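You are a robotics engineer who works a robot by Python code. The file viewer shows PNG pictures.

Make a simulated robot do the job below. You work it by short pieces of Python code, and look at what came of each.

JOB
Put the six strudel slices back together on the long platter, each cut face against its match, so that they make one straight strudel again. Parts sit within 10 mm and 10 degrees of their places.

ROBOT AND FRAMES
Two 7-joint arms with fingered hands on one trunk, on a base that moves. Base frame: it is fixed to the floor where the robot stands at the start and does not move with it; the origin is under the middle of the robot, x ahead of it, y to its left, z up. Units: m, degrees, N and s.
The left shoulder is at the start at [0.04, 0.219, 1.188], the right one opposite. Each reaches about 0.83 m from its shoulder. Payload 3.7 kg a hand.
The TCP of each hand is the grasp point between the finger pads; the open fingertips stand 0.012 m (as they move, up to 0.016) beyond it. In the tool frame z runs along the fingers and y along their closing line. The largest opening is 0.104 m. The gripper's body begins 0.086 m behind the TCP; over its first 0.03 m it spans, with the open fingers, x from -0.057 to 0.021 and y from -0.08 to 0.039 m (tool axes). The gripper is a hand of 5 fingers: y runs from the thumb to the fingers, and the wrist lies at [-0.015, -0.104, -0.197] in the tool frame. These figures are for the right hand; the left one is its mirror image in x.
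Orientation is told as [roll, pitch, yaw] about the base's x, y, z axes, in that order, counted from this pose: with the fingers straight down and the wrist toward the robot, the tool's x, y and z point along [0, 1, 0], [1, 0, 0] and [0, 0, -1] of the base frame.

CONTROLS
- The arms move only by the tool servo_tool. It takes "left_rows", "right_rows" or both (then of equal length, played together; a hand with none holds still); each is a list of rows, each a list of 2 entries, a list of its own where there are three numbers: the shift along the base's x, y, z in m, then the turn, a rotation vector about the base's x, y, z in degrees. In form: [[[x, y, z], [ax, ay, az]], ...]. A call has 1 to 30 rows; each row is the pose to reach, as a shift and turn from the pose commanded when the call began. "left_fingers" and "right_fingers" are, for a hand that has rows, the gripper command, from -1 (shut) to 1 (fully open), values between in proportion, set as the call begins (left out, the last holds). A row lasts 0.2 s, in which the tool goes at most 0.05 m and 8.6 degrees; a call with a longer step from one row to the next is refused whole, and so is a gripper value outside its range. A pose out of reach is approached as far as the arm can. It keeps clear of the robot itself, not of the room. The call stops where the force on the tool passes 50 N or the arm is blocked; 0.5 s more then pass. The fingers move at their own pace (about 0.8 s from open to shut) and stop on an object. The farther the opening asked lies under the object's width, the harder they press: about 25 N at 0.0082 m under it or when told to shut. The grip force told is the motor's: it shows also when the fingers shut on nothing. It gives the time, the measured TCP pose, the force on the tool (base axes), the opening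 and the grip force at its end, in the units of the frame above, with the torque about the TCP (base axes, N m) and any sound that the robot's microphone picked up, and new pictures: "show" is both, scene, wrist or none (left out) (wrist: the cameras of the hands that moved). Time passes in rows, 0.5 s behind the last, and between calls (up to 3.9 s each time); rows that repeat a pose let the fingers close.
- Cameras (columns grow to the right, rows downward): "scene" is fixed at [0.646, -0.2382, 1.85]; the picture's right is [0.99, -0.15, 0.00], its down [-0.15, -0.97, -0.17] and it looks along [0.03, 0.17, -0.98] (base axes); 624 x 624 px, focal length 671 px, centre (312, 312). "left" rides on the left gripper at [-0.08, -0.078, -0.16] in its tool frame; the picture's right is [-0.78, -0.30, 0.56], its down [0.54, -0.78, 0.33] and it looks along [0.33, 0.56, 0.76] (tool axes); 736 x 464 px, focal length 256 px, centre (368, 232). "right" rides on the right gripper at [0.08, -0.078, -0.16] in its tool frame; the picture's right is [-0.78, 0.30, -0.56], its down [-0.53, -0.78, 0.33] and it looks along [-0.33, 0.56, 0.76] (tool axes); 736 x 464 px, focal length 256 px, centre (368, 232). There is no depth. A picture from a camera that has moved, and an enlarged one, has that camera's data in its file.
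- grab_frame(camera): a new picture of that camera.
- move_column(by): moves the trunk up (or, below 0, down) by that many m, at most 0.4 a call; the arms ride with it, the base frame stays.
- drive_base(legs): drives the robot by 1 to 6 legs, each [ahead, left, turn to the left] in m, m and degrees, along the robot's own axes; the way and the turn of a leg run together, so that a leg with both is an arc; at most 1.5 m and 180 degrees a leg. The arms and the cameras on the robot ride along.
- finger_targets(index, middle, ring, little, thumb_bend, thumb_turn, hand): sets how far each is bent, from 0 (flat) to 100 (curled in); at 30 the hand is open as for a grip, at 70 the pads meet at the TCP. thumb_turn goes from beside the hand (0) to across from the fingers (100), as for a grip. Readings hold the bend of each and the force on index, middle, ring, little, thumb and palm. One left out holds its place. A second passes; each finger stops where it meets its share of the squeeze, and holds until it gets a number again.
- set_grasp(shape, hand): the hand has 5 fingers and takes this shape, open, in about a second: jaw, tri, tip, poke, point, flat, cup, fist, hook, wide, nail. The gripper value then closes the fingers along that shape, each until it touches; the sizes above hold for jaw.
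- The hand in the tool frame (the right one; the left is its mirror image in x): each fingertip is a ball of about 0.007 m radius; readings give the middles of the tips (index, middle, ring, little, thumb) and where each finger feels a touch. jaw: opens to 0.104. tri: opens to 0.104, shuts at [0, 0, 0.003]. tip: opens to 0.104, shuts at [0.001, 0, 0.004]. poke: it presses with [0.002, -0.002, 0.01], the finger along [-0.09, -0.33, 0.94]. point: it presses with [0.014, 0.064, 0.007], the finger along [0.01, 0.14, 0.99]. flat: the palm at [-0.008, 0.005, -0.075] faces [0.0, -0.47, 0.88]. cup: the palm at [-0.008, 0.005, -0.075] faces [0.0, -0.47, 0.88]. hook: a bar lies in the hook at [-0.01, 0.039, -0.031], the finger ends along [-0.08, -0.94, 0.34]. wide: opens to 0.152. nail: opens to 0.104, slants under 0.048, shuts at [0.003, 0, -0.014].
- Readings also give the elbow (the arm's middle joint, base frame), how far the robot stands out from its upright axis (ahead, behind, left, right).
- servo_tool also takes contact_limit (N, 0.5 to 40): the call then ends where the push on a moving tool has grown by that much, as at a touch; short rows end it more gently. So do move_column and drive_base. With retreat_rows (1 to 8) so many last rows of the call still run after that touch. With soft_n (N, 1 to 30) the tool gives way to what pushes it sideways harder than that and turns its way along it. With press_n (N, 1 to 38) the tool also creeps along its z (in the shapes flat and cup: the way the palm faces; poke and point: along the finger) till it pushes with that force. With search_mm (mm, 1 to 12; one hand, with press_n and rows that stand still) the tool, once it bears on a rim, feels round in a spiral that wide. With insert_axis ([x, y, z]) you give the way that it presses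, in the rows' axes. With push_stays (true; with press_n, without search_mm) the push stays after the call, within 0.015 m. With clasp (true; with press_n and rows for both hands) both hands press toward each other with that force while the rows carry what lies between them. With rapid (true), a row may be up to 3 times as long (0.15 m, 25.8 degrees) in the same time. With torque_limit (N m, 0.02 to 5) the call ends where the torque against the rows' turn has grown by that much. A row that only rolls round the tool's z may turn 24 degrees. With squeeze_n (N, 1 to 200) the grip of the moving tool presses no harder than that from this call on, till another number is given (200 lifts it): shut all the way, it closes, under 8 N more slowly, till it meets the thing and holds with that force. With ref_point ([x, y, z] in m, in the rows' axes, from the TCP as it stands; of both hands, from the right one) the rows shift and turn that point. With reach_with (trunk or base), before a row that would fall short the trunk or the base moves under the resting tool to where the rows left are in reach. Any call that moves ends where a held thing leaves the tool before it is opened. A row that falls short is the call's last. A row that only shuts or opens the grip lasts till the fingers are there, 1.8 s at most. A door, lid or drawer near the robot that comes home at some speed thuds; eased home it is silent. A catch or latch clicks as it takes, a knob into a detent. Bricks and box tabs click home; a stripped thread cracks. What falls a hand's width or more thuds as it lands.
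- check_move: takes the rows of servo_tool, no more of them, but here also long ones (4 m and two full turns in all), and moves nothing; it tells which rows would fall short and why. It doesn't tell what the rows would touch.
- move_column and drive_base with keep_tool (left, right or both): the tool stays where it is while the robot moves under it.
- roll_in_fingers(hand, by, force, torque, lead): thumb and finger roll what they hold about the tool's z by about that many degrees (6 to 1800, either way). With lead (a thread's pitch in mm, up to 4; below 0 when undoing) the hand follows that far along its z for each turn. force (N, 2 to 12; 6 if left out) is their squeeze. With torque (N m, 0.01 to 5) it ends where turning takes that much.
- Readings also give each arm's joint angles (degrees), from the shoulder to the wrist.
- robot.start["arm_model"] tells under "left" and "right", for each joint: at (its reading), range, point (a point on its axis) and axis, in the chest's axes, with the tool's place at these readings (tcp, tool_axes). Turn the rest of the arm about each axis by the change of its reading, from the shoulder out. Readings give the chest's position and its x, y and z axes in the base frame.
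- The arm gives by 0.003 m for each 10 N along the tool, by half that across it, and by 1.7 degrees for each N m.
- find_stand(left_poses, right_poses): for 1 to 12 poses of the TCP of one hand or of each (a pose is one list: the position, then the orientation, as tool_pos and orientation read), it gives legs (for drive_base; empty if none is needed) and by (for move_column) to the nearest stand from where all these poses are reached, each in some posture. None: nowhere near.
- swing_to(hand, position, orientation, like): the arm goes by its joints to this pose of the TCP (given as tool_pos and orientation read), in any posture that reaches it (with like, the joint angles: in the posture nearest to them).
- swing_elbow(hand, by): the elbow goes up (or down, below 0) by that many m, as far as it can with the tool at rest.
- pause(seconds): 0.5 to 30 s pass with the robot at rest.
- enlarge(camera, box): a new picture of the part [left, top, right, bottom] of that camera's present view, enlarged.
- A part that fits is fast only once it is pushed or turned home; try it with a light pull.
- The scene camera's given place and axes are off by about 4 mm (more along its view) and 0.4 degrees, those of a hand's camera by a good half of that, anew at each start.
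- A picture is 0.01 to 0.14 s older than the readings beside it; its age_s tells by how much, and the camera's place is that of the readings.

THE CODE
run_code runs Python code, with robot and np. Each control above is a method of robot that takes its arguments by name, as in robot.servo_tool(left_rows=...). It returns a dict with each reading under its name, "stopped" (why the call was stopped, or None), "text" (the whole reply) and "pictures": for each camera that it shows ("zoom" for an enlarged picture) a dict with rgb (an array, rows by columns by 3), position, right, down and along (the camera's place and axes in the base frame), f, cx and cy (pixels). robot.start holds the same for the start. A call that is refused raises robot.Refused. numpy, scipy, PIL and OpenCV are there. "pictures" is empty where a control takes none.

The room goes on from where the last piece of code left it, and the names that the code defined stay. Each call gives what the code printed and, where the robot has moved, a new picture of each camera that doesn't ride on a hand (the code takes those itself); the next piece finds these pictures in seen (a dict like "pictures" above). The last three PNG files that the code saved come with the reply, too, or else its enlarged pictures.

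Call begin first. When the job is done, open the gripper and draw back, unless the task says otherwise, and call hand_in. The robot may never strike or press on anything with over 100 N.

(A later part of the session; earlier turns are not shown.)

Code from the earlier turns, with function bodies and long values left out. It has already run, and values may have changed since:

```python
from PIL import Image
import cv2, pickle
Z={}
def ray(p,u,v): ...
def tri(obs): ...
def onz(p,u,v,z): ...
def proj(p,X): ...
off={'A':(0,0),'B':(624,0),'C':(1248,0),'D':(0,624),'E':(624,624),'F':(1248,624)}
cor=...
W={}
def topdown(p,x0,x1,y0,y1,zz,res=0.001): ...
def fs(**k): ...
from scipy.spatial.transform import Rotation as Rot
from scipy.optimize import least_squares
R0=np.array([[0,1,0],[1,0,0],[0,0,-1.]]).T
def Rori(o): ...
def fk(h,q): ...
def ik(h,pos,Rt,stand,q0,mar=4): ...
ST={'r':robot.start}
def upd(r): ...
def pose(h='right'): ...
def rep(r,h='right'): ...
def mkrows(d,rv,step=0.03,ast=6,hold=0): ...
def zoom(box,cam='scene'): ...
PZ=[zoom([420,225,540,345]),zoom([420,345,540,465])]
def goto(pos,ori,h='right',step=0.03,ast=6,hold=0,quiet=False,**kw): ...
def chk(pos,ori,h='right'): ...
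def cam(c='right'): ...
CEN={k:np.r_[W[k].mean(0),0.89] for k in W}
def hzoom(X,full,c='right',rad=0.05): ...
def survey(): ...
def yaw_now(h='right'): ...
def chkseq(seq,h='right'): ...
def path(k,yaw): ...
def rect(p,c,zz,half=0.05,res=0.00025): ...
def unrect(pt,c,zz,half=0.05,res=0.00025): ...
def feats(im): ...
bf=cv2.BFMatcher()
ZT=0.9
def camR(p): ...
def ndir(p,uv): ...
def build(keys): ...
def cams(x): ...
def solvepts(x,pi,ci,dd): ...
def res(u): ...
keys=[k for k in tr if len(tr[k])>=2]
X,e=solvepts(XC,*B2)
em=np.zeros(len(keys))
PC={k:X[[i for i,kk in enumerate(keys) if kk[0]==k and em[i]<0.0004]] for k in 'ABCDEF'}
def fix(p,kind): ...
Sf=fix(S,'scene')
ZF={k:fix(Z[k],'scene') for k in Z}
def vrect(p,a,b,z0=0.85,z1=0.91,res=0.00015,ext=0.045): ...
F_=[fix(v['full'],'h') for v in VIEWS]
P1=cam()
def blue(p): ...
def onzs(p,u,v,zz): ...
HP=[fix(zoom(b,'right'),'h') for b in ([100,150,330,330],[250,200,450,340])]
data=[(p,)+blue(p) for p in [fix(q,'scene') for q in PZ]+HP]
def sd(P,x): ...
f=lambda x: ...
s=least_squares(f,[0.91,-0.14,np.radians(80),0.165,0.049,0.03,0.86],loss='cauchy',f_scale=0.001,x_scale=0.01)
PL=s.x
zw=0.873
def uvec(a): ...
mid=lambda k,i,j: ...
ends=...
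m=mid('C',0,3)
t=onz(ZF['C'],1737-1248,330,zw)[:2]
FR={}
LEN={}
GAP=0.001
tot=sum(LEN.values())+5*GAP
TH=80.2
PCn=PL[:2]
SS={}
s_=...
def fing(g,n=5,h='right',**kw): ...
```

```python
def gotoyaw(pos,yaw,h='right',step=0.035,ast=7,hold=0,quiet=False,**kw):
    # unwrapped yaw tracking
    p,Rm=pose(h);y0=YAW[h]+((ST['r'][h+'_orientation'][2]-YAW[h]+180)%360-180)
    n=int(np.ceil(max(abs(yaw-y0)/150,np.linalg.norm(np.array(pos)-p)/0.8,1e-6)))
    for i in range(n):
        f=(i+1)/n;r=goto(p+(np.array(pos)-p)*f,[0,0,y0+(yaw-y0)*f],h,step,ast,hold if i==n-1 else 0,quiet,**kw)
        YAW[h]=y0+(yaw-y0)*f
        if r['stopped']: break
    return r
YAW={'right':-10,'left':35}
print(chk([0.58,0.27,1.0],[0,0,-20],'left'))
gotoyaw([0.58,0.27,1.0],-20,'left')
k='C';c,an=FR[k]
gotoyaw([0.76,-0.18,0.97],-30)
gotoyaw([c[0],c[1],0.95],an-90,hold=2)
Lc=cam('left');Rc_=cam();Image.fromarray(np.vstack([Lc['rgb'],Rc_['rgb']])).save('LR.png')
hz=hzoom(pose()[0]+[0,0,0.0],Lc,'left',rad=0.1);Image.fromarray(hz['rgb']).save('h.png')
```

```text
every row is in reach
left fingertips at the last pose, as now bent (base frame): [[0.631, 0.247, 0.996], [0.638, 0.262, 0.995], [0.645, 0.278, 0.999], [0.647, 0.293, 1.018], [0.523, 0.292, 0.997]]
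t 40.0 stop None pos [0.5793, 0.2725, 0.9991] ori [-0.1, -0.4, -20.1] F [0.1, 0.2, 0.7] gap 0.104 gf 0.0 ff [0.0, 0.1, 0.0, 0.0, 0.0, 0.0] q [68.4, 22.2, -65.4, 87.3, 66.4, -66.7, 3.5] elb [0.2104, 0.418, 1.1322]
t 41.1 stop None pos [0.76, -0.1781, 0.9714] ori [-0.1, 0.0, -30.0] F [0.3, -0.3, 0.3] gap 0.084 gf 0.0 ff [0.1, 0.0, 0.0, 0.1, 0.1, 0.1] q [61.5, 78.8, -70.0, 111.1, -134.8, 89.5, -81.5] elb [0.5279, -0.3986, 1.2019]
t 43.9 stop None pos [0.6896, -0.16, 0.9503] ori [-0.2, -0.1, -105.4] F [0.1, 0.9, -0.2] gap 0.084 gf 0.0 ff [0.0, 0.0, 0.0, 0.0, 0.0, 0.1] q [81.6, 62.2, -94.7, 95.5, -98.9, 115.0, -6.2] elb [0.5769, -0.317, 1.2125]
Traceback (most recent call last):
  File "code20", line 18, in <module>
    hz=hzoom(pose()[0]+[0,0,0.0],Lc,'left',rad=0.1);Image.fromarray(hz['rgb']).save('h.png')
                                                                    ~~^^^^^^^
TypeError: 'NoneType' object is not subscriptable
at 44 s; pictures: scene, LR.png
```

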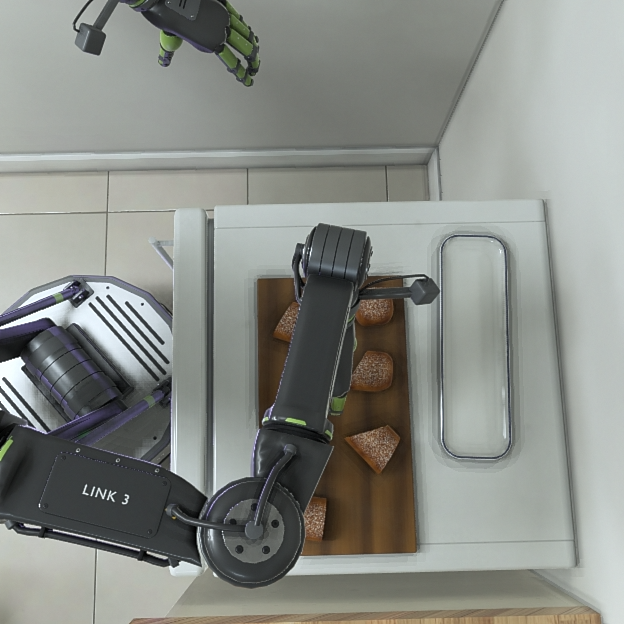

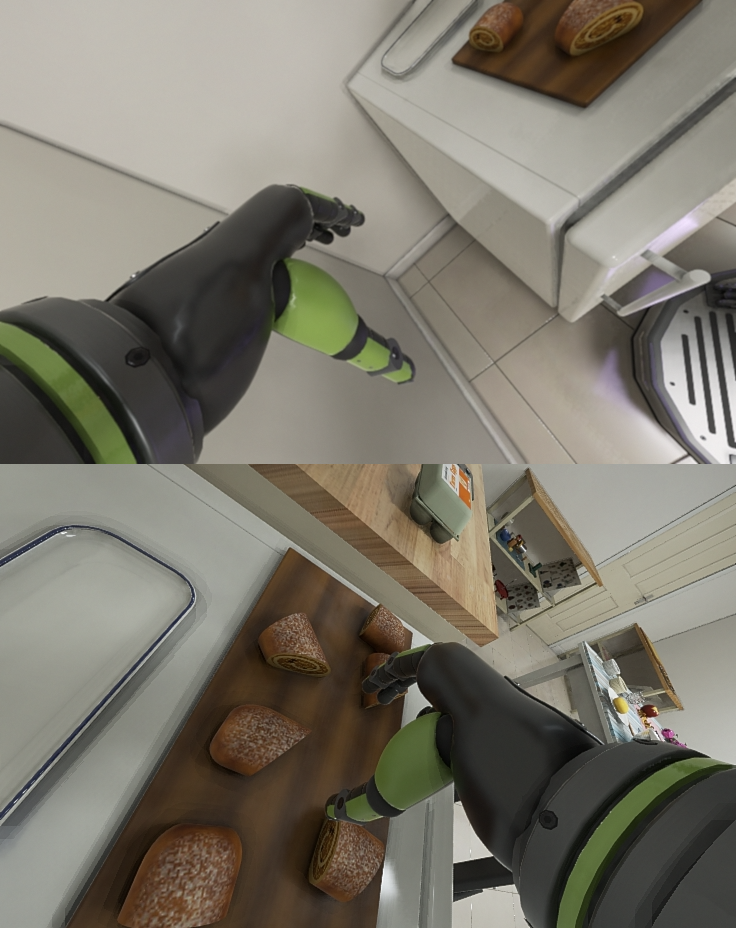

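```python
# pattern model of each slice: reference descriptors with 3D points in the slice frame
prof=[]
for k in 'ADEF':
    c,an=FR[k];q=PC[k][:,:2]-c;prof.append(np.c_[q@uvec(an+90),PC[k][:,2]])
prof=np.vstack(prof);pf=np.polyfit(prof[:,0],prof[:,1],4);print('profile',pf,np.std(np.polyval(pf,prof[:,0])-prof[:,1]),prof[:,0].min(),prof[:,0].max())
MOD={}
for k in 'ABCDEF':
    a=rect(Z[k],CEN[k],ZT);ka,da=feats(a);c,an=FR[k]
    idx=[(kk[1],i) for i,kk in enumerate(keys) if kk[0]==k and em[i]<0.0004]
    P=X[[i for _,i in idx]];q=P[:,:2]-c
    MOD[k]=(da[[j for j,_ in idx]],np.c_[q@uvec(an),q@uvec(an+90),P[:,2]-0.858])
def locate(k,p,guess,zb=0.858,half=0.06,full6=False):
    """p: corrected picture; returns x,y,angle of slice frame, given bottom height zb"""
    im=rect(p,guess,zb+0.038,half);kb,db=feats(im)
    if db is None or len(kb)<5: return None
    ms=[m for m,n in bf.knnMatch(MOD[k][0],db,k=2) if m.distance<0.8*n.distance]
    if len(ms)<8: return None
    Pm=MOD[k][1][[m.queryIdx for m in ms]]
    uv=np.array([proj(p,unrect(kb[m.trainIdx].pt,guess,zb+0.038,half)) for m in ms])
    Q=onzs(p,uv[:,0],uv[:,1],zb+Pm[:,2])
    M,inl=cv2.estimateAffinePartial2D(np.float32(Pm[:,:2]*1000),np.float32(Q[:,:2]*1000),ransacReprojThreshold=0.8)
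    if M is None or inl.sum()<8: return None
    ok=inl.ravel()>0;sc=np.hypot(M[0,0],M[1,0]);an=np.degrees(np.arctan2(M[1,0],M[0,0]))
    Rr=M[:,:2]/sc;t=Q[ok,:2].mean(0)-Rr@Pm[ok,:2].mean(0)
    out=dict(c=t,an=an,n=int(ok.sum()),sc=sc)
    if full6:
        def f(x): return (proj(p,Rot.from_euler('xyz',x[3:],degrees=True).apply(Pm[ok])+x[:3])-uv[ok]).ravel()
        s=least_squares(f,np.r_[t,zb,0,0,an],loss='soft_l1',x_scale=[.001]*3+[1]*3);out['x6']=s.x
    return out
def hloc(k,guess,zb=0.858,full=None,**kw):
    full=full or cam();zz=hzoom(np.r_[guess[:2],zb+0.03],full,rad=0.055)
    return None if zz is None else locate(k,fix(zz,'h'),guess,zb,**kw)
def sloc(k,guess,zb=0.858,**kw):
    uv=proj(Sf,np.r_[guess[:2],zb+0.03]);return locate(k,fix(zoom([uv[0]-45,uv[1]-45,uv[0]+45,uv[1]+45]),'scene'),guess,zb,**kw)
def show(o): return None if o is None else {a:(np.round(b,4).tolist()) for a,b in o.items()}
full=cam()
for k in 'ABCDEF':
    g=FR[k][0] if k!='C' else np.array([0.755,-0.16])
    print(k,FR[k],'\n  hand',show(hloc(k,g,full=full)),'\n  scene',show(sloc(k,g)))
z=zoom([250,260,450,480]);Image.fromarray(z['rgb']).save('s.png')
```

```text
profile [-3833.5344    -5.6606   -13.6499    -0.004      0.898 ] 0.00020958788045687162 -0.02419699817579838 0.02640004948040283
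A (array([ 0.654 , -0.0734]), -25.2) 
  hand {'c': [0.6536, -0.0729], 'an': -25.2015, 'n': 280, 'sc': 1.0002} 
  scene {'c': [0.654, -0.0734], 'an': -25.1908, 'n': 152, 'sc': 1.0003}
B (array([ 0.7682, -0.0664]), 87.7) 
  hand {'c': [0.7678, -0.0658], 'an': 87.7532, 'n': 245, 'sc': 1.0004} 
  scene {'c': [0.7682, -0.0664], 'an': 87.7333, 'n': 141, 'sc': 1.0006}
C (array([ 0.6891, -0.1606]), -15.3) 
  hand {'c': [0.7535, -0.1583], 'an': -12.8454, 'n': 273, 'sc': 0.9991} 
  scene {'c': [0.7539, -0.1589], 'an': -12.8544, 'n': 288, 'sc': 1.0003}
D (array([ 0.6157, -0.2662]), -86.1) 
  hand None 
  scene None
E (array([ 0.7428, -0.2621]), 125.8) 
  hand {'c': [0.7425, -0.2614], 'an': 125.8037, 'n': 206, 'sc': 0.9997} 
  scene {'c': [0.7428, -0.2621], 'an': 125.8082, 'n': 235, 'sc': 1.0002}
F (array([ 0.6298, -0.3483]), 164.6) 
  hand {'c': [0.6296, -0.3476], 'an': 164.6147, 'n': 163, 'sc': 0.9989} 
  scene {'c': [0.6298, -0.3483], 'an': 164.56, 'n': 106, 'sc': 1.0006}
at 44 s; pictures: s.png
```

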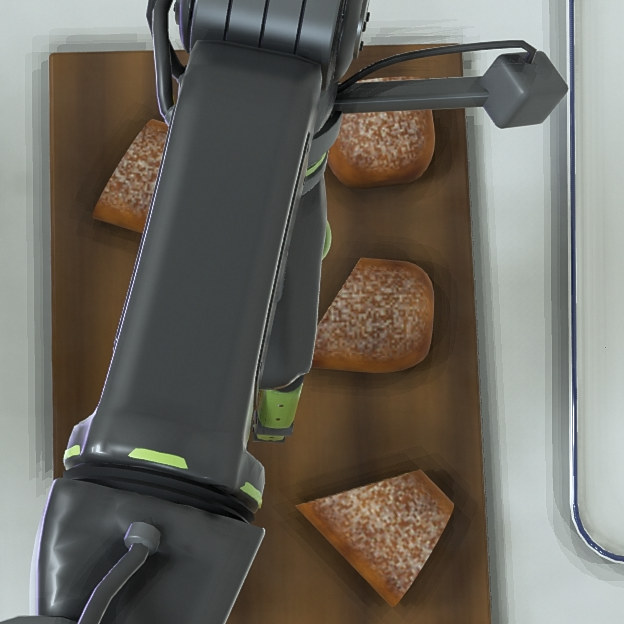

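```python
FR0=dict(FR);FR['C']=(np.array([0.7537,-0.1586]),-12.85)
GS={'C':-0.003,'B':0.006}
for k,(i,j) in dict(A=(0,1),D=(0,1),E=(0,1),F=(0,1)).items():
    c,an=FR[k];GS[k]=float((mid(k,i,j)-c)@uvec(an))
print(GS)
ZG=0.879
def near(a,ref): return ref+(a-ref+180)%360-180
def above(k,yaw_ref,flip=False,zz=0.925):
    c,an=FR[k];yaw=near(an-90+(180 if flip else 0),yaw_ref);g=c+uvec(an)*GS[k]
    gotoyaw([g[0],g[1],zz],yaw,hold=2,right_fingers=0.42)
    o=hloc(k,c);print('seen',show(o))
    if o is None or np.linalg.norm(o['c']-c)>0.004 or abs(near(o['an'],an)-an)>3: print('CHANGED');return o,False
    FR[k]=(o['c'],o['an']);return o,True
def descend(k,flip=False):
    c,an=FR[k];yaw=near(an-90+(180 if flip else 0),YAW['right']);g=c+uvec(an)*GS[k]
    p,Rm=pose();d=np.r_[g,ZG]-p;rv=np.degrees(Rot.from_matrix(Rori([0,0,yaw])@Rm.T).as_rotvec())
    rows=[[[d[0],d[1],0.],rv.tolist()]]+[[[d[0],d[1],d[2]*f],rv.tolist()] for f in np.linspace(0,1,9)[1:]]
    r=upd(robot.servo_tool(right_rows=rows+[rows[-1]],contact_limit=3));rep(r);return r
def look(name='h.png',rad=0.075):
    full=cam();hz=hzoom(pose()[0],full,rad=rad);Image.fromarray(hz['rgb']).save(name);return full
o,ok=above('C',-105)
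if ok:
    descend('C');print(show(hloc('C',FR['C'][0])))
look();
```

```text
{'C': -0.003, 'B': 0.006, 'A': -5.033801565156206e-05, 'D': 0.004175925558846475, 'E': -0.004132700822188202, 'F': -0.007533359049333725}
t 45.2 stop None pos [0.7512, -0.1573, 0.925] ori [0.1, 0.1, -103.1] F [-0.2, 0.6, -0.7] gap 0.0751 gf 0.1 ff [0.0, 0.0, 0.0, 0.0, 0.0, 0.1] q [85.7, 55.2, -104.7, 78.4, -100.6, 106.6, -18.6] elb [0.5908, -0.2788, 1.2166]
seen {'c': [0.7536, -0.1597], 'an': -12.7756, 'n': 242, 'sc': 1.0004}
t 47.6 stop None pos [0.7508, -0.1606, 0.8785] ori [0.0, 0.1, -102.5] F [-0.4, -0.2, 0.6] gap 0.0752 gf 0.1 ff [0.0, 0.0, 0.0, 0.1, 0.0, 0.0] q [80.4, 53.0, -105.5, 74.7, -102.0, 101.0, -18.8] elb [0.5935, -0.269, 1.1961]
{'c': [0.754, -0.1598], 'an': -12.7757, 'n': 103, 'sc': 1.0035}
at 48 s; pictures: scene, h.png
```

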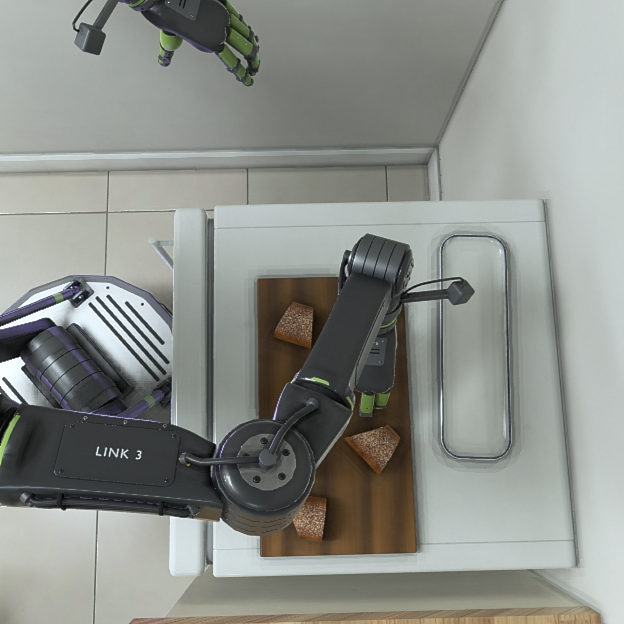

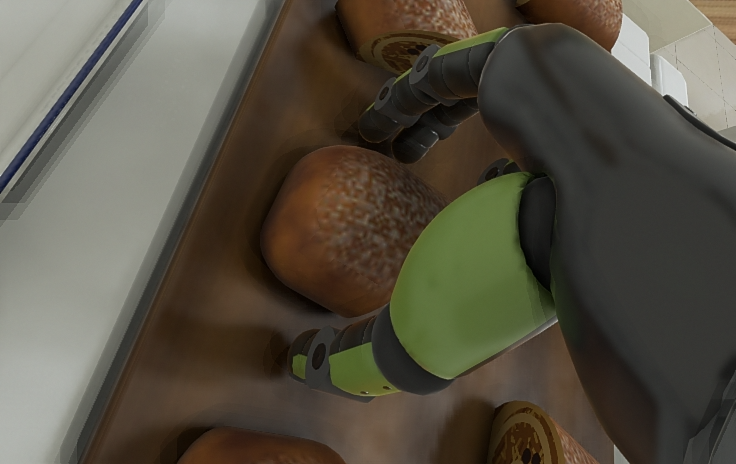

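```python
def inhand(k,guess=None):
    p,Rm=pose();zb=p[2]-(ZG-0.858);o=hloc(k,p[:2],zb,full6=True)
    if o is None: print('not seen');return None
    x=o['x6'];Rp=Rot.from_euler('xyz',x[3:],degrees=True).as_matrix()
    H=(Rm.T@(x[:3]-p),Rm.T@Rp)
    print('inhand n',o['n'],'x6',x.round(4),'off',(H[0]*1000).round(1),'rot',Rot.from_matrix(R0@H[1]).as_euler('xyz',degrees=True).round(1),'flat',o['c'].round(4),round(o['an'],1),round(o['sc'],4))
    return H
r=fing(-1,n=8,squeeze_n=5);rep(r);print(r['right_fingertips'])
H=inhand('C')
r=upd(robot.servo_tool(right_rows=mkrows([0,0,0.02],[0,0,0],0.005,hold=1)));rep(r)
H=inhand('C');look();
```

```text
t 50.4 stop None pos [0.7508, -0.1605, 0.8789] ori [0.0, 0.2, -102.6] F [-0.3, 0.2, -0.4] gap 0.0508 gf 5.1 ff [2.3, 2.6, 0.0, 0.0, 5.0, 0.0] q [80.5, 53.1, -105.4, 74.8, -102.0, 101.0, -18.8] elb [0.5935, -0.269, 1.1961]
[[0.0086, 0.0296, 0.0043], [-0.0087, 0.032, 0.0027], [-0.0253, -0.0067, -0.0637], [-0.0359, -0.0054, -0.07], [0.0002, -0.036, 0.0032]]
inhand n 110 x6 [  0.7554  -0.157    0.859   -0.0887  -0.4321 -12.9495] off [ 3.7 -4.3 20. ] rot [-0.3 -0.4 89.7] flat [ 0.7545 -0.1573] -13.0 1.0062
t 51.4 stop None pos [0.7516, -0.1598, 0.8988] ori [0.0, 0.2, -102.6] F [0.3, 0.0, -0.3] gap 0.0508 gf 4.8 ff [2.4, 2.3, 0.0, 0.1, 4.9, 0.0] q [82.6, 54.1, -104.8, 76.6, -101.6, 103.5, -18.8] elb [0.5915, -0.2763, 1.2041]
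inhand n 90 x6 [  0.7552  -0.1557   0.8793   0.0092  -1.2347 -13.3402] off [ 2.6 -4.7 19.6] rot [-0.2 -1.2 89.3] flat [ 0.7534 -0.1561] -13.6 1.0041
at 51 s; pictures: scene, h.png
```

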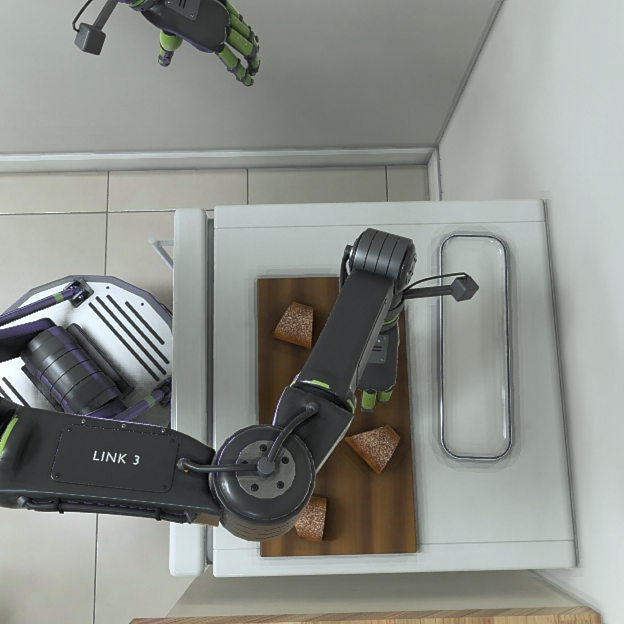

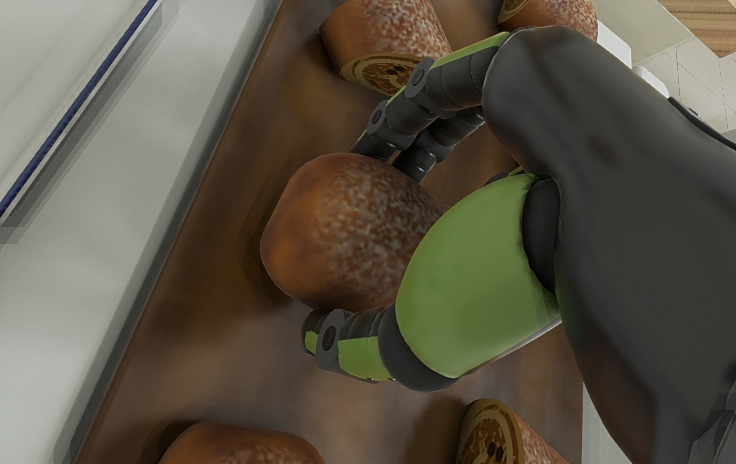

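```python
def tgt(k): return PCn+SS[k]*uvec(TH),TH
def tool_for(H,c,an,zb,level=False):
    # tool pose (upright) that puts the slice frame at c,an
    e=Rot.from_matrix(R0@H[1]).as_euler('xyz',degrees=True);yaw=an-e[2];Rm=Rori([0,0,yaw])
    return np.r_[c,zb]-Rm@H[0],yaw
p,_=pose();gotoyaw([p[0],p[1],0.95],YAW['right'],step=0.015)
T,yaw=tool_for(H,*tgt('C'),0.875);print(T,yaw)
print(chkseq([([0.8,-0.12,0.95],-30),([T[0],T[1],0.95],yaw),(T,yaw),(T-[0,0,0.03],yaw)]))
gotoyaw([0.8,-0.12,0.95],-30,step=0.025,ast=5);gotoyaw([T[0],T[1],0.94],yaw,step=0.025,ast=5)
gotoyaw(T,yaw,step=0.012,hold=2)
H=inhand('C');look(rad=0.09);
```

```text
t 52.7 stop None pos [0.7511, -0.1602, 0.9516] ori [0.0, -0.3, -103.1] F [0.1, 0.5, -0.1] gap 0.0508 gf 5.0 ff [2.3, 2.4, 0.0, 0.1, 4.9, 0.0] q [91.5, 55.7, -108.5, 79.9, -98.0, 108.5, -18.8] elb [0.5926, -0.2818, 1.2355]
[ 0.9346 -0.0224  0.8946] -9.06415423663347
every row is in reach
t 56.1 stop None pos [0.8004, -0.1214, 0.9482] ori [0.2, 0.3, -29.8] F [0.7, -0.8, 0.1] gap 0.0508 gf 5.5 ff [2.3, 2.4, 0.1, 0.0, 4.8, 0.0] q [97.1, 64.5, -115.5, 97.6, -127.0, 78.4, -72.7] elb [0.5742, -0.3316, 1.2443]
t 58.0 stop None pos [0.9341, -0.0234, 0.9407] ori [0.1, -0.1, -9.0] F [0.2, -0.1, -1.1] gap 0.0507 gf 5.1 ff [2.3, 2.2, 0.0, 0.1, 4.8, 0.1] q [88.2, 40.7, -109.3, 50.9, -114.0, 54.3, -110.9] elb [0.6052, -0.2014, 1.221]
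t 59.4 stop None pos [0.9354, -0.0211, 0.8922] ori [-0.5, 0.0, -9.1] F [-1.5, 0.3, -0.5] gap 0.051 gf 4.8 ff [2.3, 2.2, 0.1, 0.1, 4.6, 0.0] q [82.4, 37.0, -109.3, 44.0, -114.0, 49.7, -110.9] elb [0.6061, -0.1804, 1.194]
inhand n 76 x6 [ 0.9345 -0.0163  0.8732 -0.1731 -0.7723 79.9568] off [ 4.7 -1.6 19. ] rot [-0.2 -1.3 89.1] flat [ 0.9352 -0.018 ] 79.8 1.011
at 59 s; pictures: scene, h.png
```

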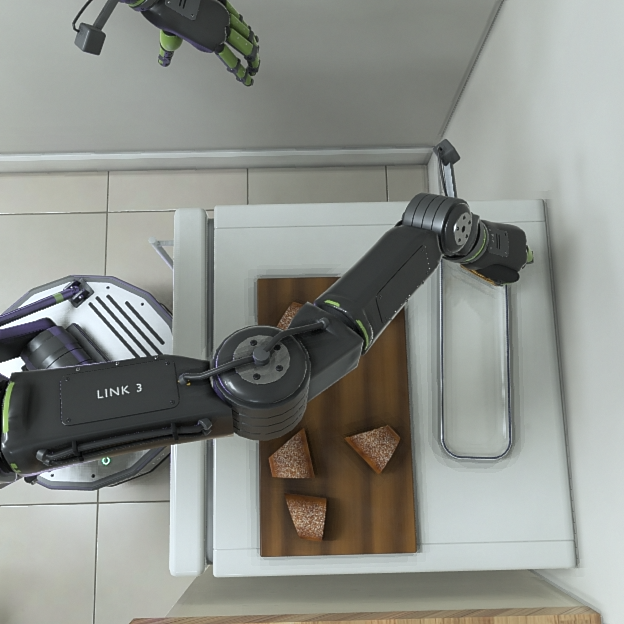

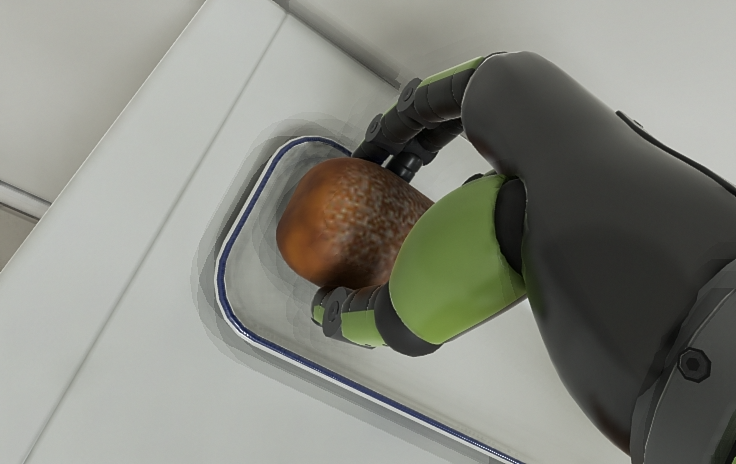

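```python
print(ST['r']['right_fingertips'])
T,yaw=tool_for(H,*tgt('C'),0.864);gotoyaw(T,yaw,step=0.006,hold=1,contact_limit=3)
H=inhand('C');print(ST['r']['right_fingertips'],tgt('C'))
T,yaw=tool_for(H,*tgt('C'),0.846)
r=gotoyaw(T,yaw,step=0.0015,contact_limit=2)
H=inhand('C');look(rad=0.09);print(r['text'])
```

```text
[[0.0086, 0.0296, 0.0043], [-0.0087, 0.032, 0.0027], [-0.0246, -0.0064, -0.0651], [-0.0359, -0.0054, -0.07], [0.0009, -0.0363, 0.0027]]
t 60.2 stop None pos [0.9318, -0.0238, 0.8847] ori [0.1, 0.0, -9.0] F [0.2, 0.0, -1.1] gap 0.0499 gf 5.2 ff [2.8, 2.0, 0.0, 0.0, 4.7, 0.0] q [81.8, 38.0, -109.6, 45.9, -115.0, 48.8, -108.9] elb [0.6042, -0.1874, 1.1904]
inhand n 69 x6 [ 0.9292 -0.0176  0.8642  0.7197 -1.4254 79.9818] off [ 5.6 -3.5 20.5] rot [ 0.7 -1.3 89. ] flat [ 0.9298 -0.019 ] 79.9 0.9902
[[0.008, 0.0297, 0.0038], [-0.0076, 0.0314, 0.0029], [-0.0252, -0.0051, -0.0642], [-0.0359, -0.0054, -0.07], [0.0009, -0.0363, 0.0027]] (array([ 0.9304, -0.0191]), 80.2)
t 62.8 stop stopped in row 10 (right hand): the force on the tool changed by as much as was asked; the commanded pose now lies on the row's line, as far along as the tool got pos [0.9316, -0.0228, 0.8727] ori [0.1, 0.0, -9.1] F [0.3, 0.0, -0.1] gap 0.0499 gf 5.3 ff [2.5, 2.5, 0.0, 0.0, 5.0, 0.0] q [80.2, 36.8, -109.4, 43.3, -114.6, 47.4, -109.6] elb [0.6049, -0.1804, 1.1829]
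inhand n 67 x6 [ 0.9298 -0.0177  0.8533  0.3555 -0.1858 79.501 ] off [ 4.7 -2.6 19.4] rot [ 0.4 -0.1 88.6] flat [ 0.9307 -0.0189] 79.6 1.0076
time: 62.8
left_tool_pos: [0.579, 0.273, 0.9996]
left_orientation: [0.0, -0.3, -20.0]
left_wrist_force: [0.0, 0.8, -0.5]
left_wrist_torque: [-0.01, 0.0, 0.0]
left_finger_gap: 0.104
left_gripper_force: 0.0
left_shape: jaw
left_bend: [30.0, 30.0, 30.0, 30.0, 30.0, 97.0]
left_finger forces: [0.0, 0.1, 0.0, 0.0, 0.0, 0.1]
left_fingertips: [[-0.0062, 0.0577, 0.003], [0.0108, 0.0598, 0.004], [0.028, 0.0606, -0.0006], [0.043, 0.0572, -0.0194], [0.0001, -0.0592, 0.0024]]
left_joint angles: [68.6, 22.1, -65.4, 87.5, 66.4, -67.0, 3.8]
left_elbow: [0.2108, 0.4202, 1.1322]
right_tool_pos: [0.9316, -0.0228, 0.8727]
right_orientation: [0.1, 0.0, -9.1]
right_wrist_force: [0.3, 0.0, -0.1]
right_wrist_torque: [-0.05, -0.01, 0.02]
right_finger_gap: 0.0499
right_gripper_force: 5.3
right_shape: tri
right_bend: [53.0, 51.0, 100.0, 100.0, 49.0, 100.0]
right_finger forces: [2.5, 2.5, 0.0, 0.0, 5.0, 0.0]
right_fingertips: [[0.008, 0.0297, 0.0038], [-0.0089, 0.0323, 0.0046], [-0.0252, -0.0051, -0.0642], [-0.0359, -0.0054, -0.07], [0.0009, -0.0363, 0.0027]]
right_touch: [[0.0073, 0.0241, 0.0058], [-0.0091, 0.0264, 0.0043], -, -, [0.0, -0.0303, 0.004]]
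right_joint angles: [80.2, 36.8, -109.4, 43.3, -114.6, 47.4, -109.6]
right_elbow: [0.6049, -0.1804, 1.1829]
right joints allow a turn about the tool's z of: [20.0, -30.0]
trunk travel left (down, up): [-0.472, -0.001]
robot x, y, heading: [0.1318, -0.0293, 34.8]
stands out: [0.713, 0.286, 0.396, 0.512]
chest position: [0.1356, -0.0285, 1.2349]
chest axes: [[0.8215, 0.5703, -0.0036], [-0.5703, 0.8215, 0.0012], [0.0036, 0.0011, 1.0]]
stopped in row 10 (right hand): the force on the tool changed by as much as was asked; the commanded pose now lies on the row's line, as far along as the tool got
at 63 s; pictures: scene, h.png
```

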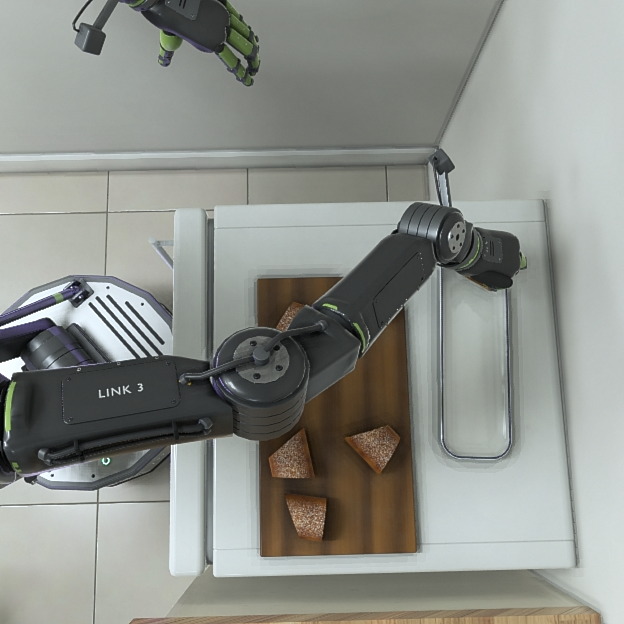

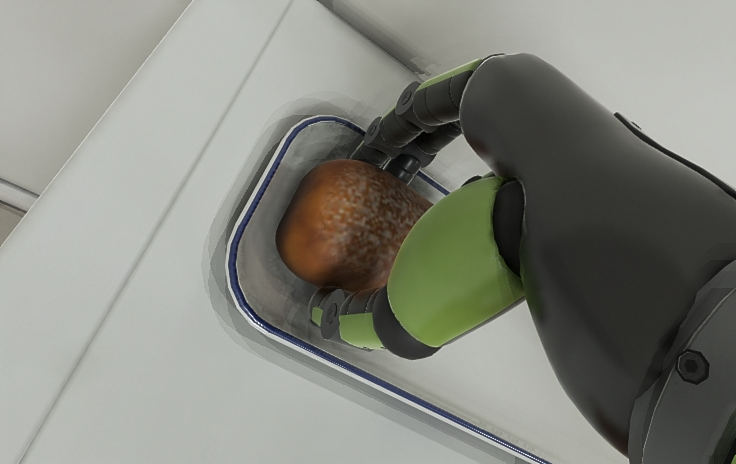

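```python
def release(g=0.27,up=0.06):
    rows=[[[0,0,0.0],[0,0,0]]]*2+[[[0,0,0.001],[0,0,0]]]*2
    r=upd(robot.servo_tool(right_rows=rows,right_fingers=g));rep(r)
    rows=[[[0,0,z],[0,0,0]] for z in (0.004,0.009,0.016,0.025,0.04,up,up,up)]
    r=upd(robot.servo_tool(right_rows=rows));rep(r)
ZP=0.852
release()
print(show(hloc('C',tgt('C')[0],ZP,full6=True)))
# go on to E
c,an=FR['E'];print(chkseq([([0.8,-0.2,0.95],0),([c[0],c[1],0.925],an-90),([c[0],c[1],0.879],an-90),([c[0],c[1],0.94],an-90),([0.92,-0.08,0.94],-10),([0.92,-0.08,0.87],-10)]))
gotoyaw([0.78,-0.22,0.95],0,hold=1)
print(show(sloc('C',tgt('C')[0],ZP)),tgt('C'))
```

```text
t 64.5 stop None pos [0.9312, -0.0228, 0.8752] ori [0.0, 0.1, -8.6] F [-2.1, 0.4, 0.4] gap 0.0648 gf 0.1 ff [1.2, 0.6, 0.0, 0.0, 0.1, 0.1] q [80.5, 37.1, -109.4, 43.9, -114.6, 47.4, -109.9] elb [0.6045, -0.1851, 1.1821]
t 67.0 stop None pos [0.9306, -0.0244, 0.936] ori [0.1, 0.1, -8.6] F [-0.2, -0.5, -0.4] gap 0.0651 gf 0.0 ff [0.0, 0.0, 0.0, 0.1, 0.0, 0.0] q [87.7, 41.3, -108.8, 51.7, -114.5, 54.1, -111.0] elb [0.6069, -0.2056, 1.2177]
{'c': [0.932, -0.0192], 'an': 79.7172, 'n': 181, 'sc': 1.0049, 'x6': [0.9315, -0.0187, 0.8531, 0.1691, 0.0102, 79.69]}
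right hand would fall short: row 5, 6 (row 5: joint 1, 2 at its end (1 is at the shoulder); short by 0.011 m and 2.0 degrees; another posture of the arm reaches the last pose; with reach_with the robot looks for a place from which the rows are in reach)
t 69.3 stop None pos [0.7823, -0.2181, 0.9511] ori [0.1, -0.3, -0.1] F [0.7, 0.0, -0.6] gap 0.0651 gf 0.1 ff [0.1, 0.0, 0.1, 0.0, 0.1, 0.1] q [93.5, 91.1, -109.5, 106.5, -130.1, 54.5, -113.2] elb [0.4797, -0.4414, 1.2283]
{'c': [0.9318, -0.0182], 'an': 79.6989, 'n': 266, 'sc': 0.9996} (array([ 0.9304, -0.0191]), 80.2)
at 69 s; pictures: scene, 194_zoom.png, 197_zoom.png
```

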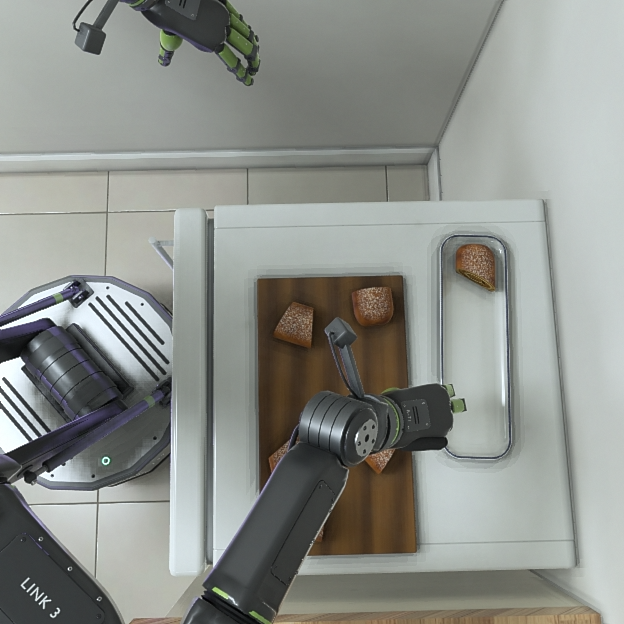

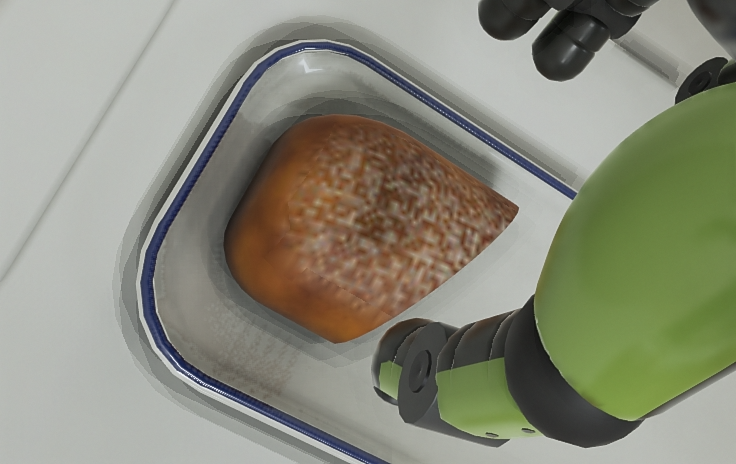

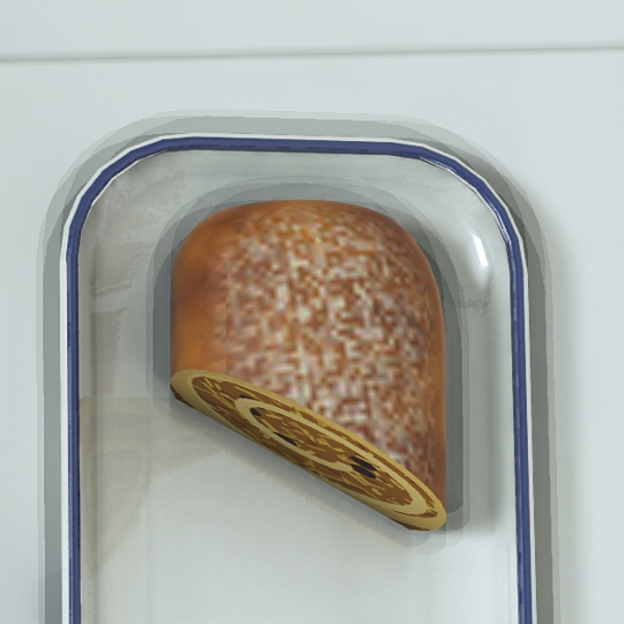

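```python
def platter(boxes=([420,225,540,345],[420,345,540,465])):
    data=[(p,)+blue(p) for p in [fix(zoom(b),'scene') for b in boxes]]
    f=lambda x:np.concatenate([sd(onzs(p,u[::5],v[::5],PL[6]),np.r_[x,PL[3:6]]) for p,u,v in data])
    s=least_squares(f,PL[:3],loss='cauchy',f_scale=0.001,x_scale=0.01);return s.x[:2].round(4),round(np.degrees(s.x[2]),2)
print(platter(),PL[:2])
c,an=FR['E'];y=an-90
go=[([c[0],c[1],0.925],y),([c[0],c[1],0.879],y),([c[0],c[1],0.945],y)]
end=[([0.92,-0.08,0.94],-10),([0.92,-0.08,0.87],-10)]
print(chkseq(go))
print(chkseq(go+[([c[0],c[1],0.945],-10)]+end))
print(chkseq(go+[([c[0],c[1],0.945],-30),([0.8,-0.15,0.945],-30)]+end))
print(chkseq(go+[([0.85,-0.2,0.945],y),([0.85,-0.2,0.945],-10)]+end))
```

```text
(array([ 0.9098, -0.139 ]), np.float64(80.11)) [ 0.9097 -0.1388]
every row is in reach
every row is in reach
every row is in reach
right hand would fall short: row 6, 7 (row 6: joint 1, 2 at its end (1 is at the shoulder); short by 0.012 m and 0.0 degrees; another posture of the arm reaches the last pose; with reach_with the robot looks for a place from which the rows are in reach)
at 69 s; pictures: scene, 199_zoom.png, 200_zoom.png
```

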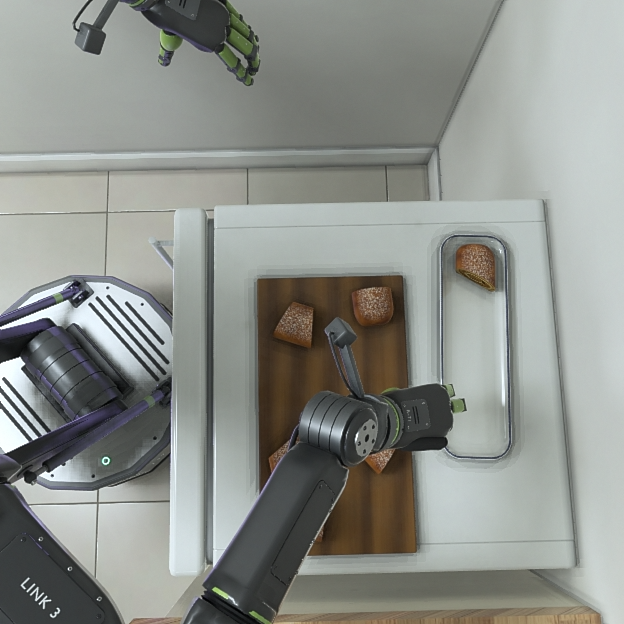

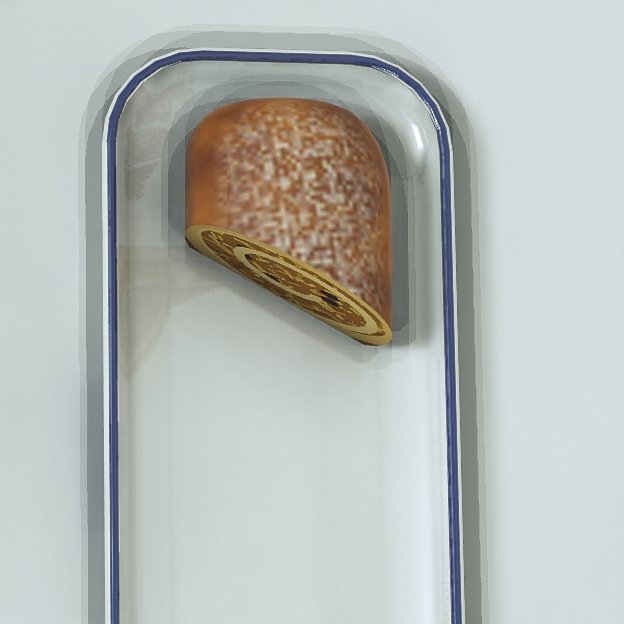

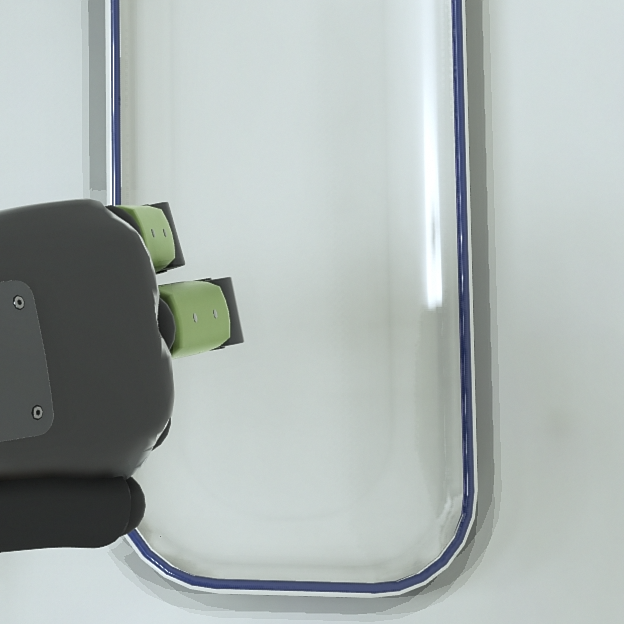

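```python
def grip(k):
    r=fing(-1,n=8,squeeze_n=5);rep(r);print(r['right_fingertips'])
    r=upd(robot.servo_tool(right_rows=mkrows([0,0,0.02],[0,0,0],0.005,hold=1)));rep(r)
    return inhand(k)
o,ok=above('E',35)
if ok:
    r=descend('E');o=hloc('E',FR['E'][0]);print(show(o))
    if r['stopped'] is None and o is not None and np.linalg.norm(o['c']-FR['E'][0])<0.003: H=grip('E')
look();
```

```text
t 73.8 stop None pos [0.7426, -0.2669, 0.9256] ori [0.0, 0.1, 35.8] F [-0.3, -0.5, 0.3] gap 0.0719 gf 0.2 ff [0.0, 0.1, 0.1, 0.0, 0.1, 0.0] q [-26.1, 123.8, -37.3, 100.9, -108.0, -14.8, -135.4] elb [0.5156, -0.3591, 1.3764]
seen {'c': [0.7431, -0.2616], 'an': 125.9015, 'n': 234, 'sc': 1.0007}
t 76.3 stop None pos [0.7476, -0.2651, 0.8785] ori [-0.1, 0.4, 35.8] F [0.2, -0.4, -0.2] gap 0.0719 gf 0.0 ff [0.0, 0.1, 0.1, 0.0, 0.1, 0.1] q [-30.9, 113.1, -28.6, 96.2, -109.3, -8.6, -141.2] elb [0.5186, -0.3887, 1.3263]
{'c': [0.7416, -0.2613], 'an': 125.7799, 'n': 173, 'sc': 1.0052}
t 78.7 stop None pos [0.7476, -0.2648, 0.8786] ori [0.0, 0.3, 35.8] F [0.9, -0.8, -0.1] gap 0.0522 gf 4.8 ff [2.8, 2.5, 0.0, 0.0, 4.9, 0.0] q [-30.9, 113.1, -28.6, 96.3, -109.3, -8.6, -141.2] elb [0.5186, -0.3887, 1.3263]
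[[0.0086, 0.0322, 0.004], [-0.009, 0.0323, 0.004], [-0.0252, -0.0058, -0.0641], [-0.0365, -0.006, -0.069], [-0.0002, -0.0362, 0.0029]]
t 80.0 stop None pos [0.7474, -0.2646, 0.8996] ori [0.0, 0.3, 35.8] F [-0.7, -0.1, -0.3] gap 0.0521 gf 5.0 ff [2.6, 2.3, 0.0, 0.0, 4.9, 0.0] q [-28.4, 117.6, -32.7, 98.2, -108.7, -11.1, -138.6] elb [0.5175, -0.3757, 1.3484]
inhand n 173 x6 [  0.7436  -0.2609   0.8796   0.0851   0.796  126.1673] off [ 5.3 -0.8 20.1] rot [-0.2  0.8 90.4] flat [ 0.744  -0.2605] 126.4 1.011
at 80 s; pictures: scene, h.png
```

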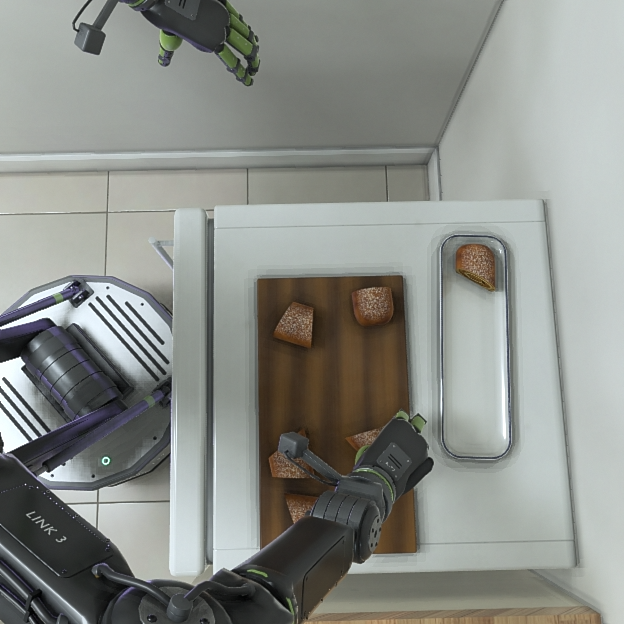

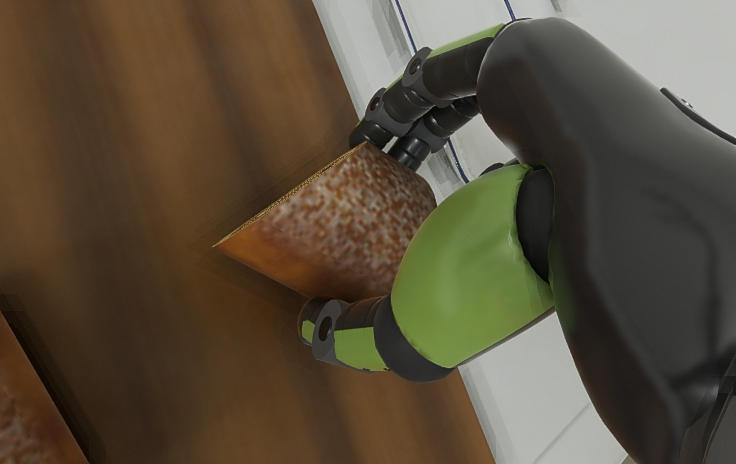

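```python
TH=80.1;U=uvec(TH);Wd=uvec(TH-90);LAT=0.0008
POS={'C':np.array([0.9318,-0.0182])}
def goal(k,cprev,prev,gap=0.0006):
    s=(cprev-PCn)@U-(LEN[prev]+LEN[k])/2-gap
    return PCn+s*U+LAT*Wd
def standoff(k,prev,H):
    g=goal(k,POS[prev],prev,0.012);T,yaw=tool_for(H,g,TH,0.872)
    t=chkseq([([T[0],T[1],0.94],yaw),(T,yaw),(T-[0,0,0.022],yaw),(T+np.r_[U*0.012,-0.022],yaw)]);print(t)
    if 'every row' not in t: return None
    gotoyaw([T[0],T[1],0.94],yaw,step=0.025,ast=5);gotoyaw(T,yaw,step=0.012,hold=1)
    H=inhand(k);T,yaw=tool_for(H,g,TH,ZP+0.0035);r=gotoyaw(T,yaw,step=0.005,hold=1,contact_limit=2.5)
    H=inhand(k);o=hloc(prev,POS[prev],ZP);print('prev',show(o));look(rad=0.1);return H
p,_=pose();gotoyaw([p[0],p[1],0.945],YAW['right'],step=0.015)
print(chkseq([([p[0],p[1],0.945],-20),([0.92,-0.08,0.94],-10),([0.92,-0.08,0.87],-10)]))
gotoyaw([p[0],p[1],0.945],-20,ast=5)
H=standoff('E','C',H)
```

```text
t 81.6 stop None pos [0.7461, -0.2659, 0.945] ori [0.0, -0.1, 35.9] F [-0.2, -0.5, 0.4] gap 0.0521 gf 5.3 ff [2.6, 2.4, 0.0, 0.0, 4.9, 0.0] q [-25.3, 127.3, -39.1, 101.4, -109.7, -17.2, -131.2] elb [0.5134, -0.3461, 1.3912]
every row is in reach
t 84.5 stop None pos [0.7473, -0.2637, 0.9445] ori [-0.1, 0.0, -20.0] F [0.2, 0.1, -1.1] gap 0.0519 gf 4.4 ff [2.8, 2.1, 0.0, 0.1, 4.9, 0.0] q [20.5, 98.1, -44.9, 113.7, -134.5, 61.1, -85.7] elb [0.4696, -0.4441, 1.2708]
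every row is in reach
t 87.0 stop None pos [0.9214, -0.0861, 0.9392] ori [-0.1, -0.1, -10.5] F [0.3, -0.7, -1.2] gap 0.0513 gf 5.0 ff [2.4, 2.4, 0.1, 0.1, 4.7, 0.0] q [55.9, 46.8, -44.0, 63.0, -148.5, 72.5, -126.2] elb [0.5755, -0.2581, 1.122]
t 88.1 stop None pos [0.9212, -0.0818, 0.892] ori [0.0, -0.2, -10.1] F [0.1, 0.3, -0.8] gap 0.0513 gf 4.9 ff [2.3, 2.3, 0.1, 0.0, 4.6, 0.0] q [52.7, 44.8, -45.6, 59.1, -149.8, 66.1, -124.4] elb [0.572, -0.2513, 1.1052]
inhand n 119 x6 [ 0.9186 -0.0777  0.872  -0.3957  2.4059 80.4877] off [ 3.6 -3.3 20. ] rot [-0.2  2.4 90.6] flat [ 0.919  -0.0765] 81.1 1.0214
t 89.3 stop None pos [0.9213, -0.0865, 0.8743] ori [0.0, 0.0, -10.5] F [0.2, 0.1, -0.4] gap 0.0513 gf 5.3 ff [2.4, 2.3, 0.0, 0.0, 4.7, 0.0] q [52.1, 43.7, -46.1, 55.9, -150.2, 63.6, -124.2] elb [0.5715, -0.2477, 1.0962]
inhand n 126 x6 [ 0.9216 -0.0813  0.8543 -0.1304  2.4939 79.9704] off [ 5.1 -0.6 20. ] rot [-0.1  2.5 90.5] flat [ 0.9223 -0.0801] 80.6 1.0218
prev {'c': [0.9313, -0.0191], 'an': 79.7268, 'n': 209, 'sc': 1.0038}
at 89 s; pictures: scene, h.png
```

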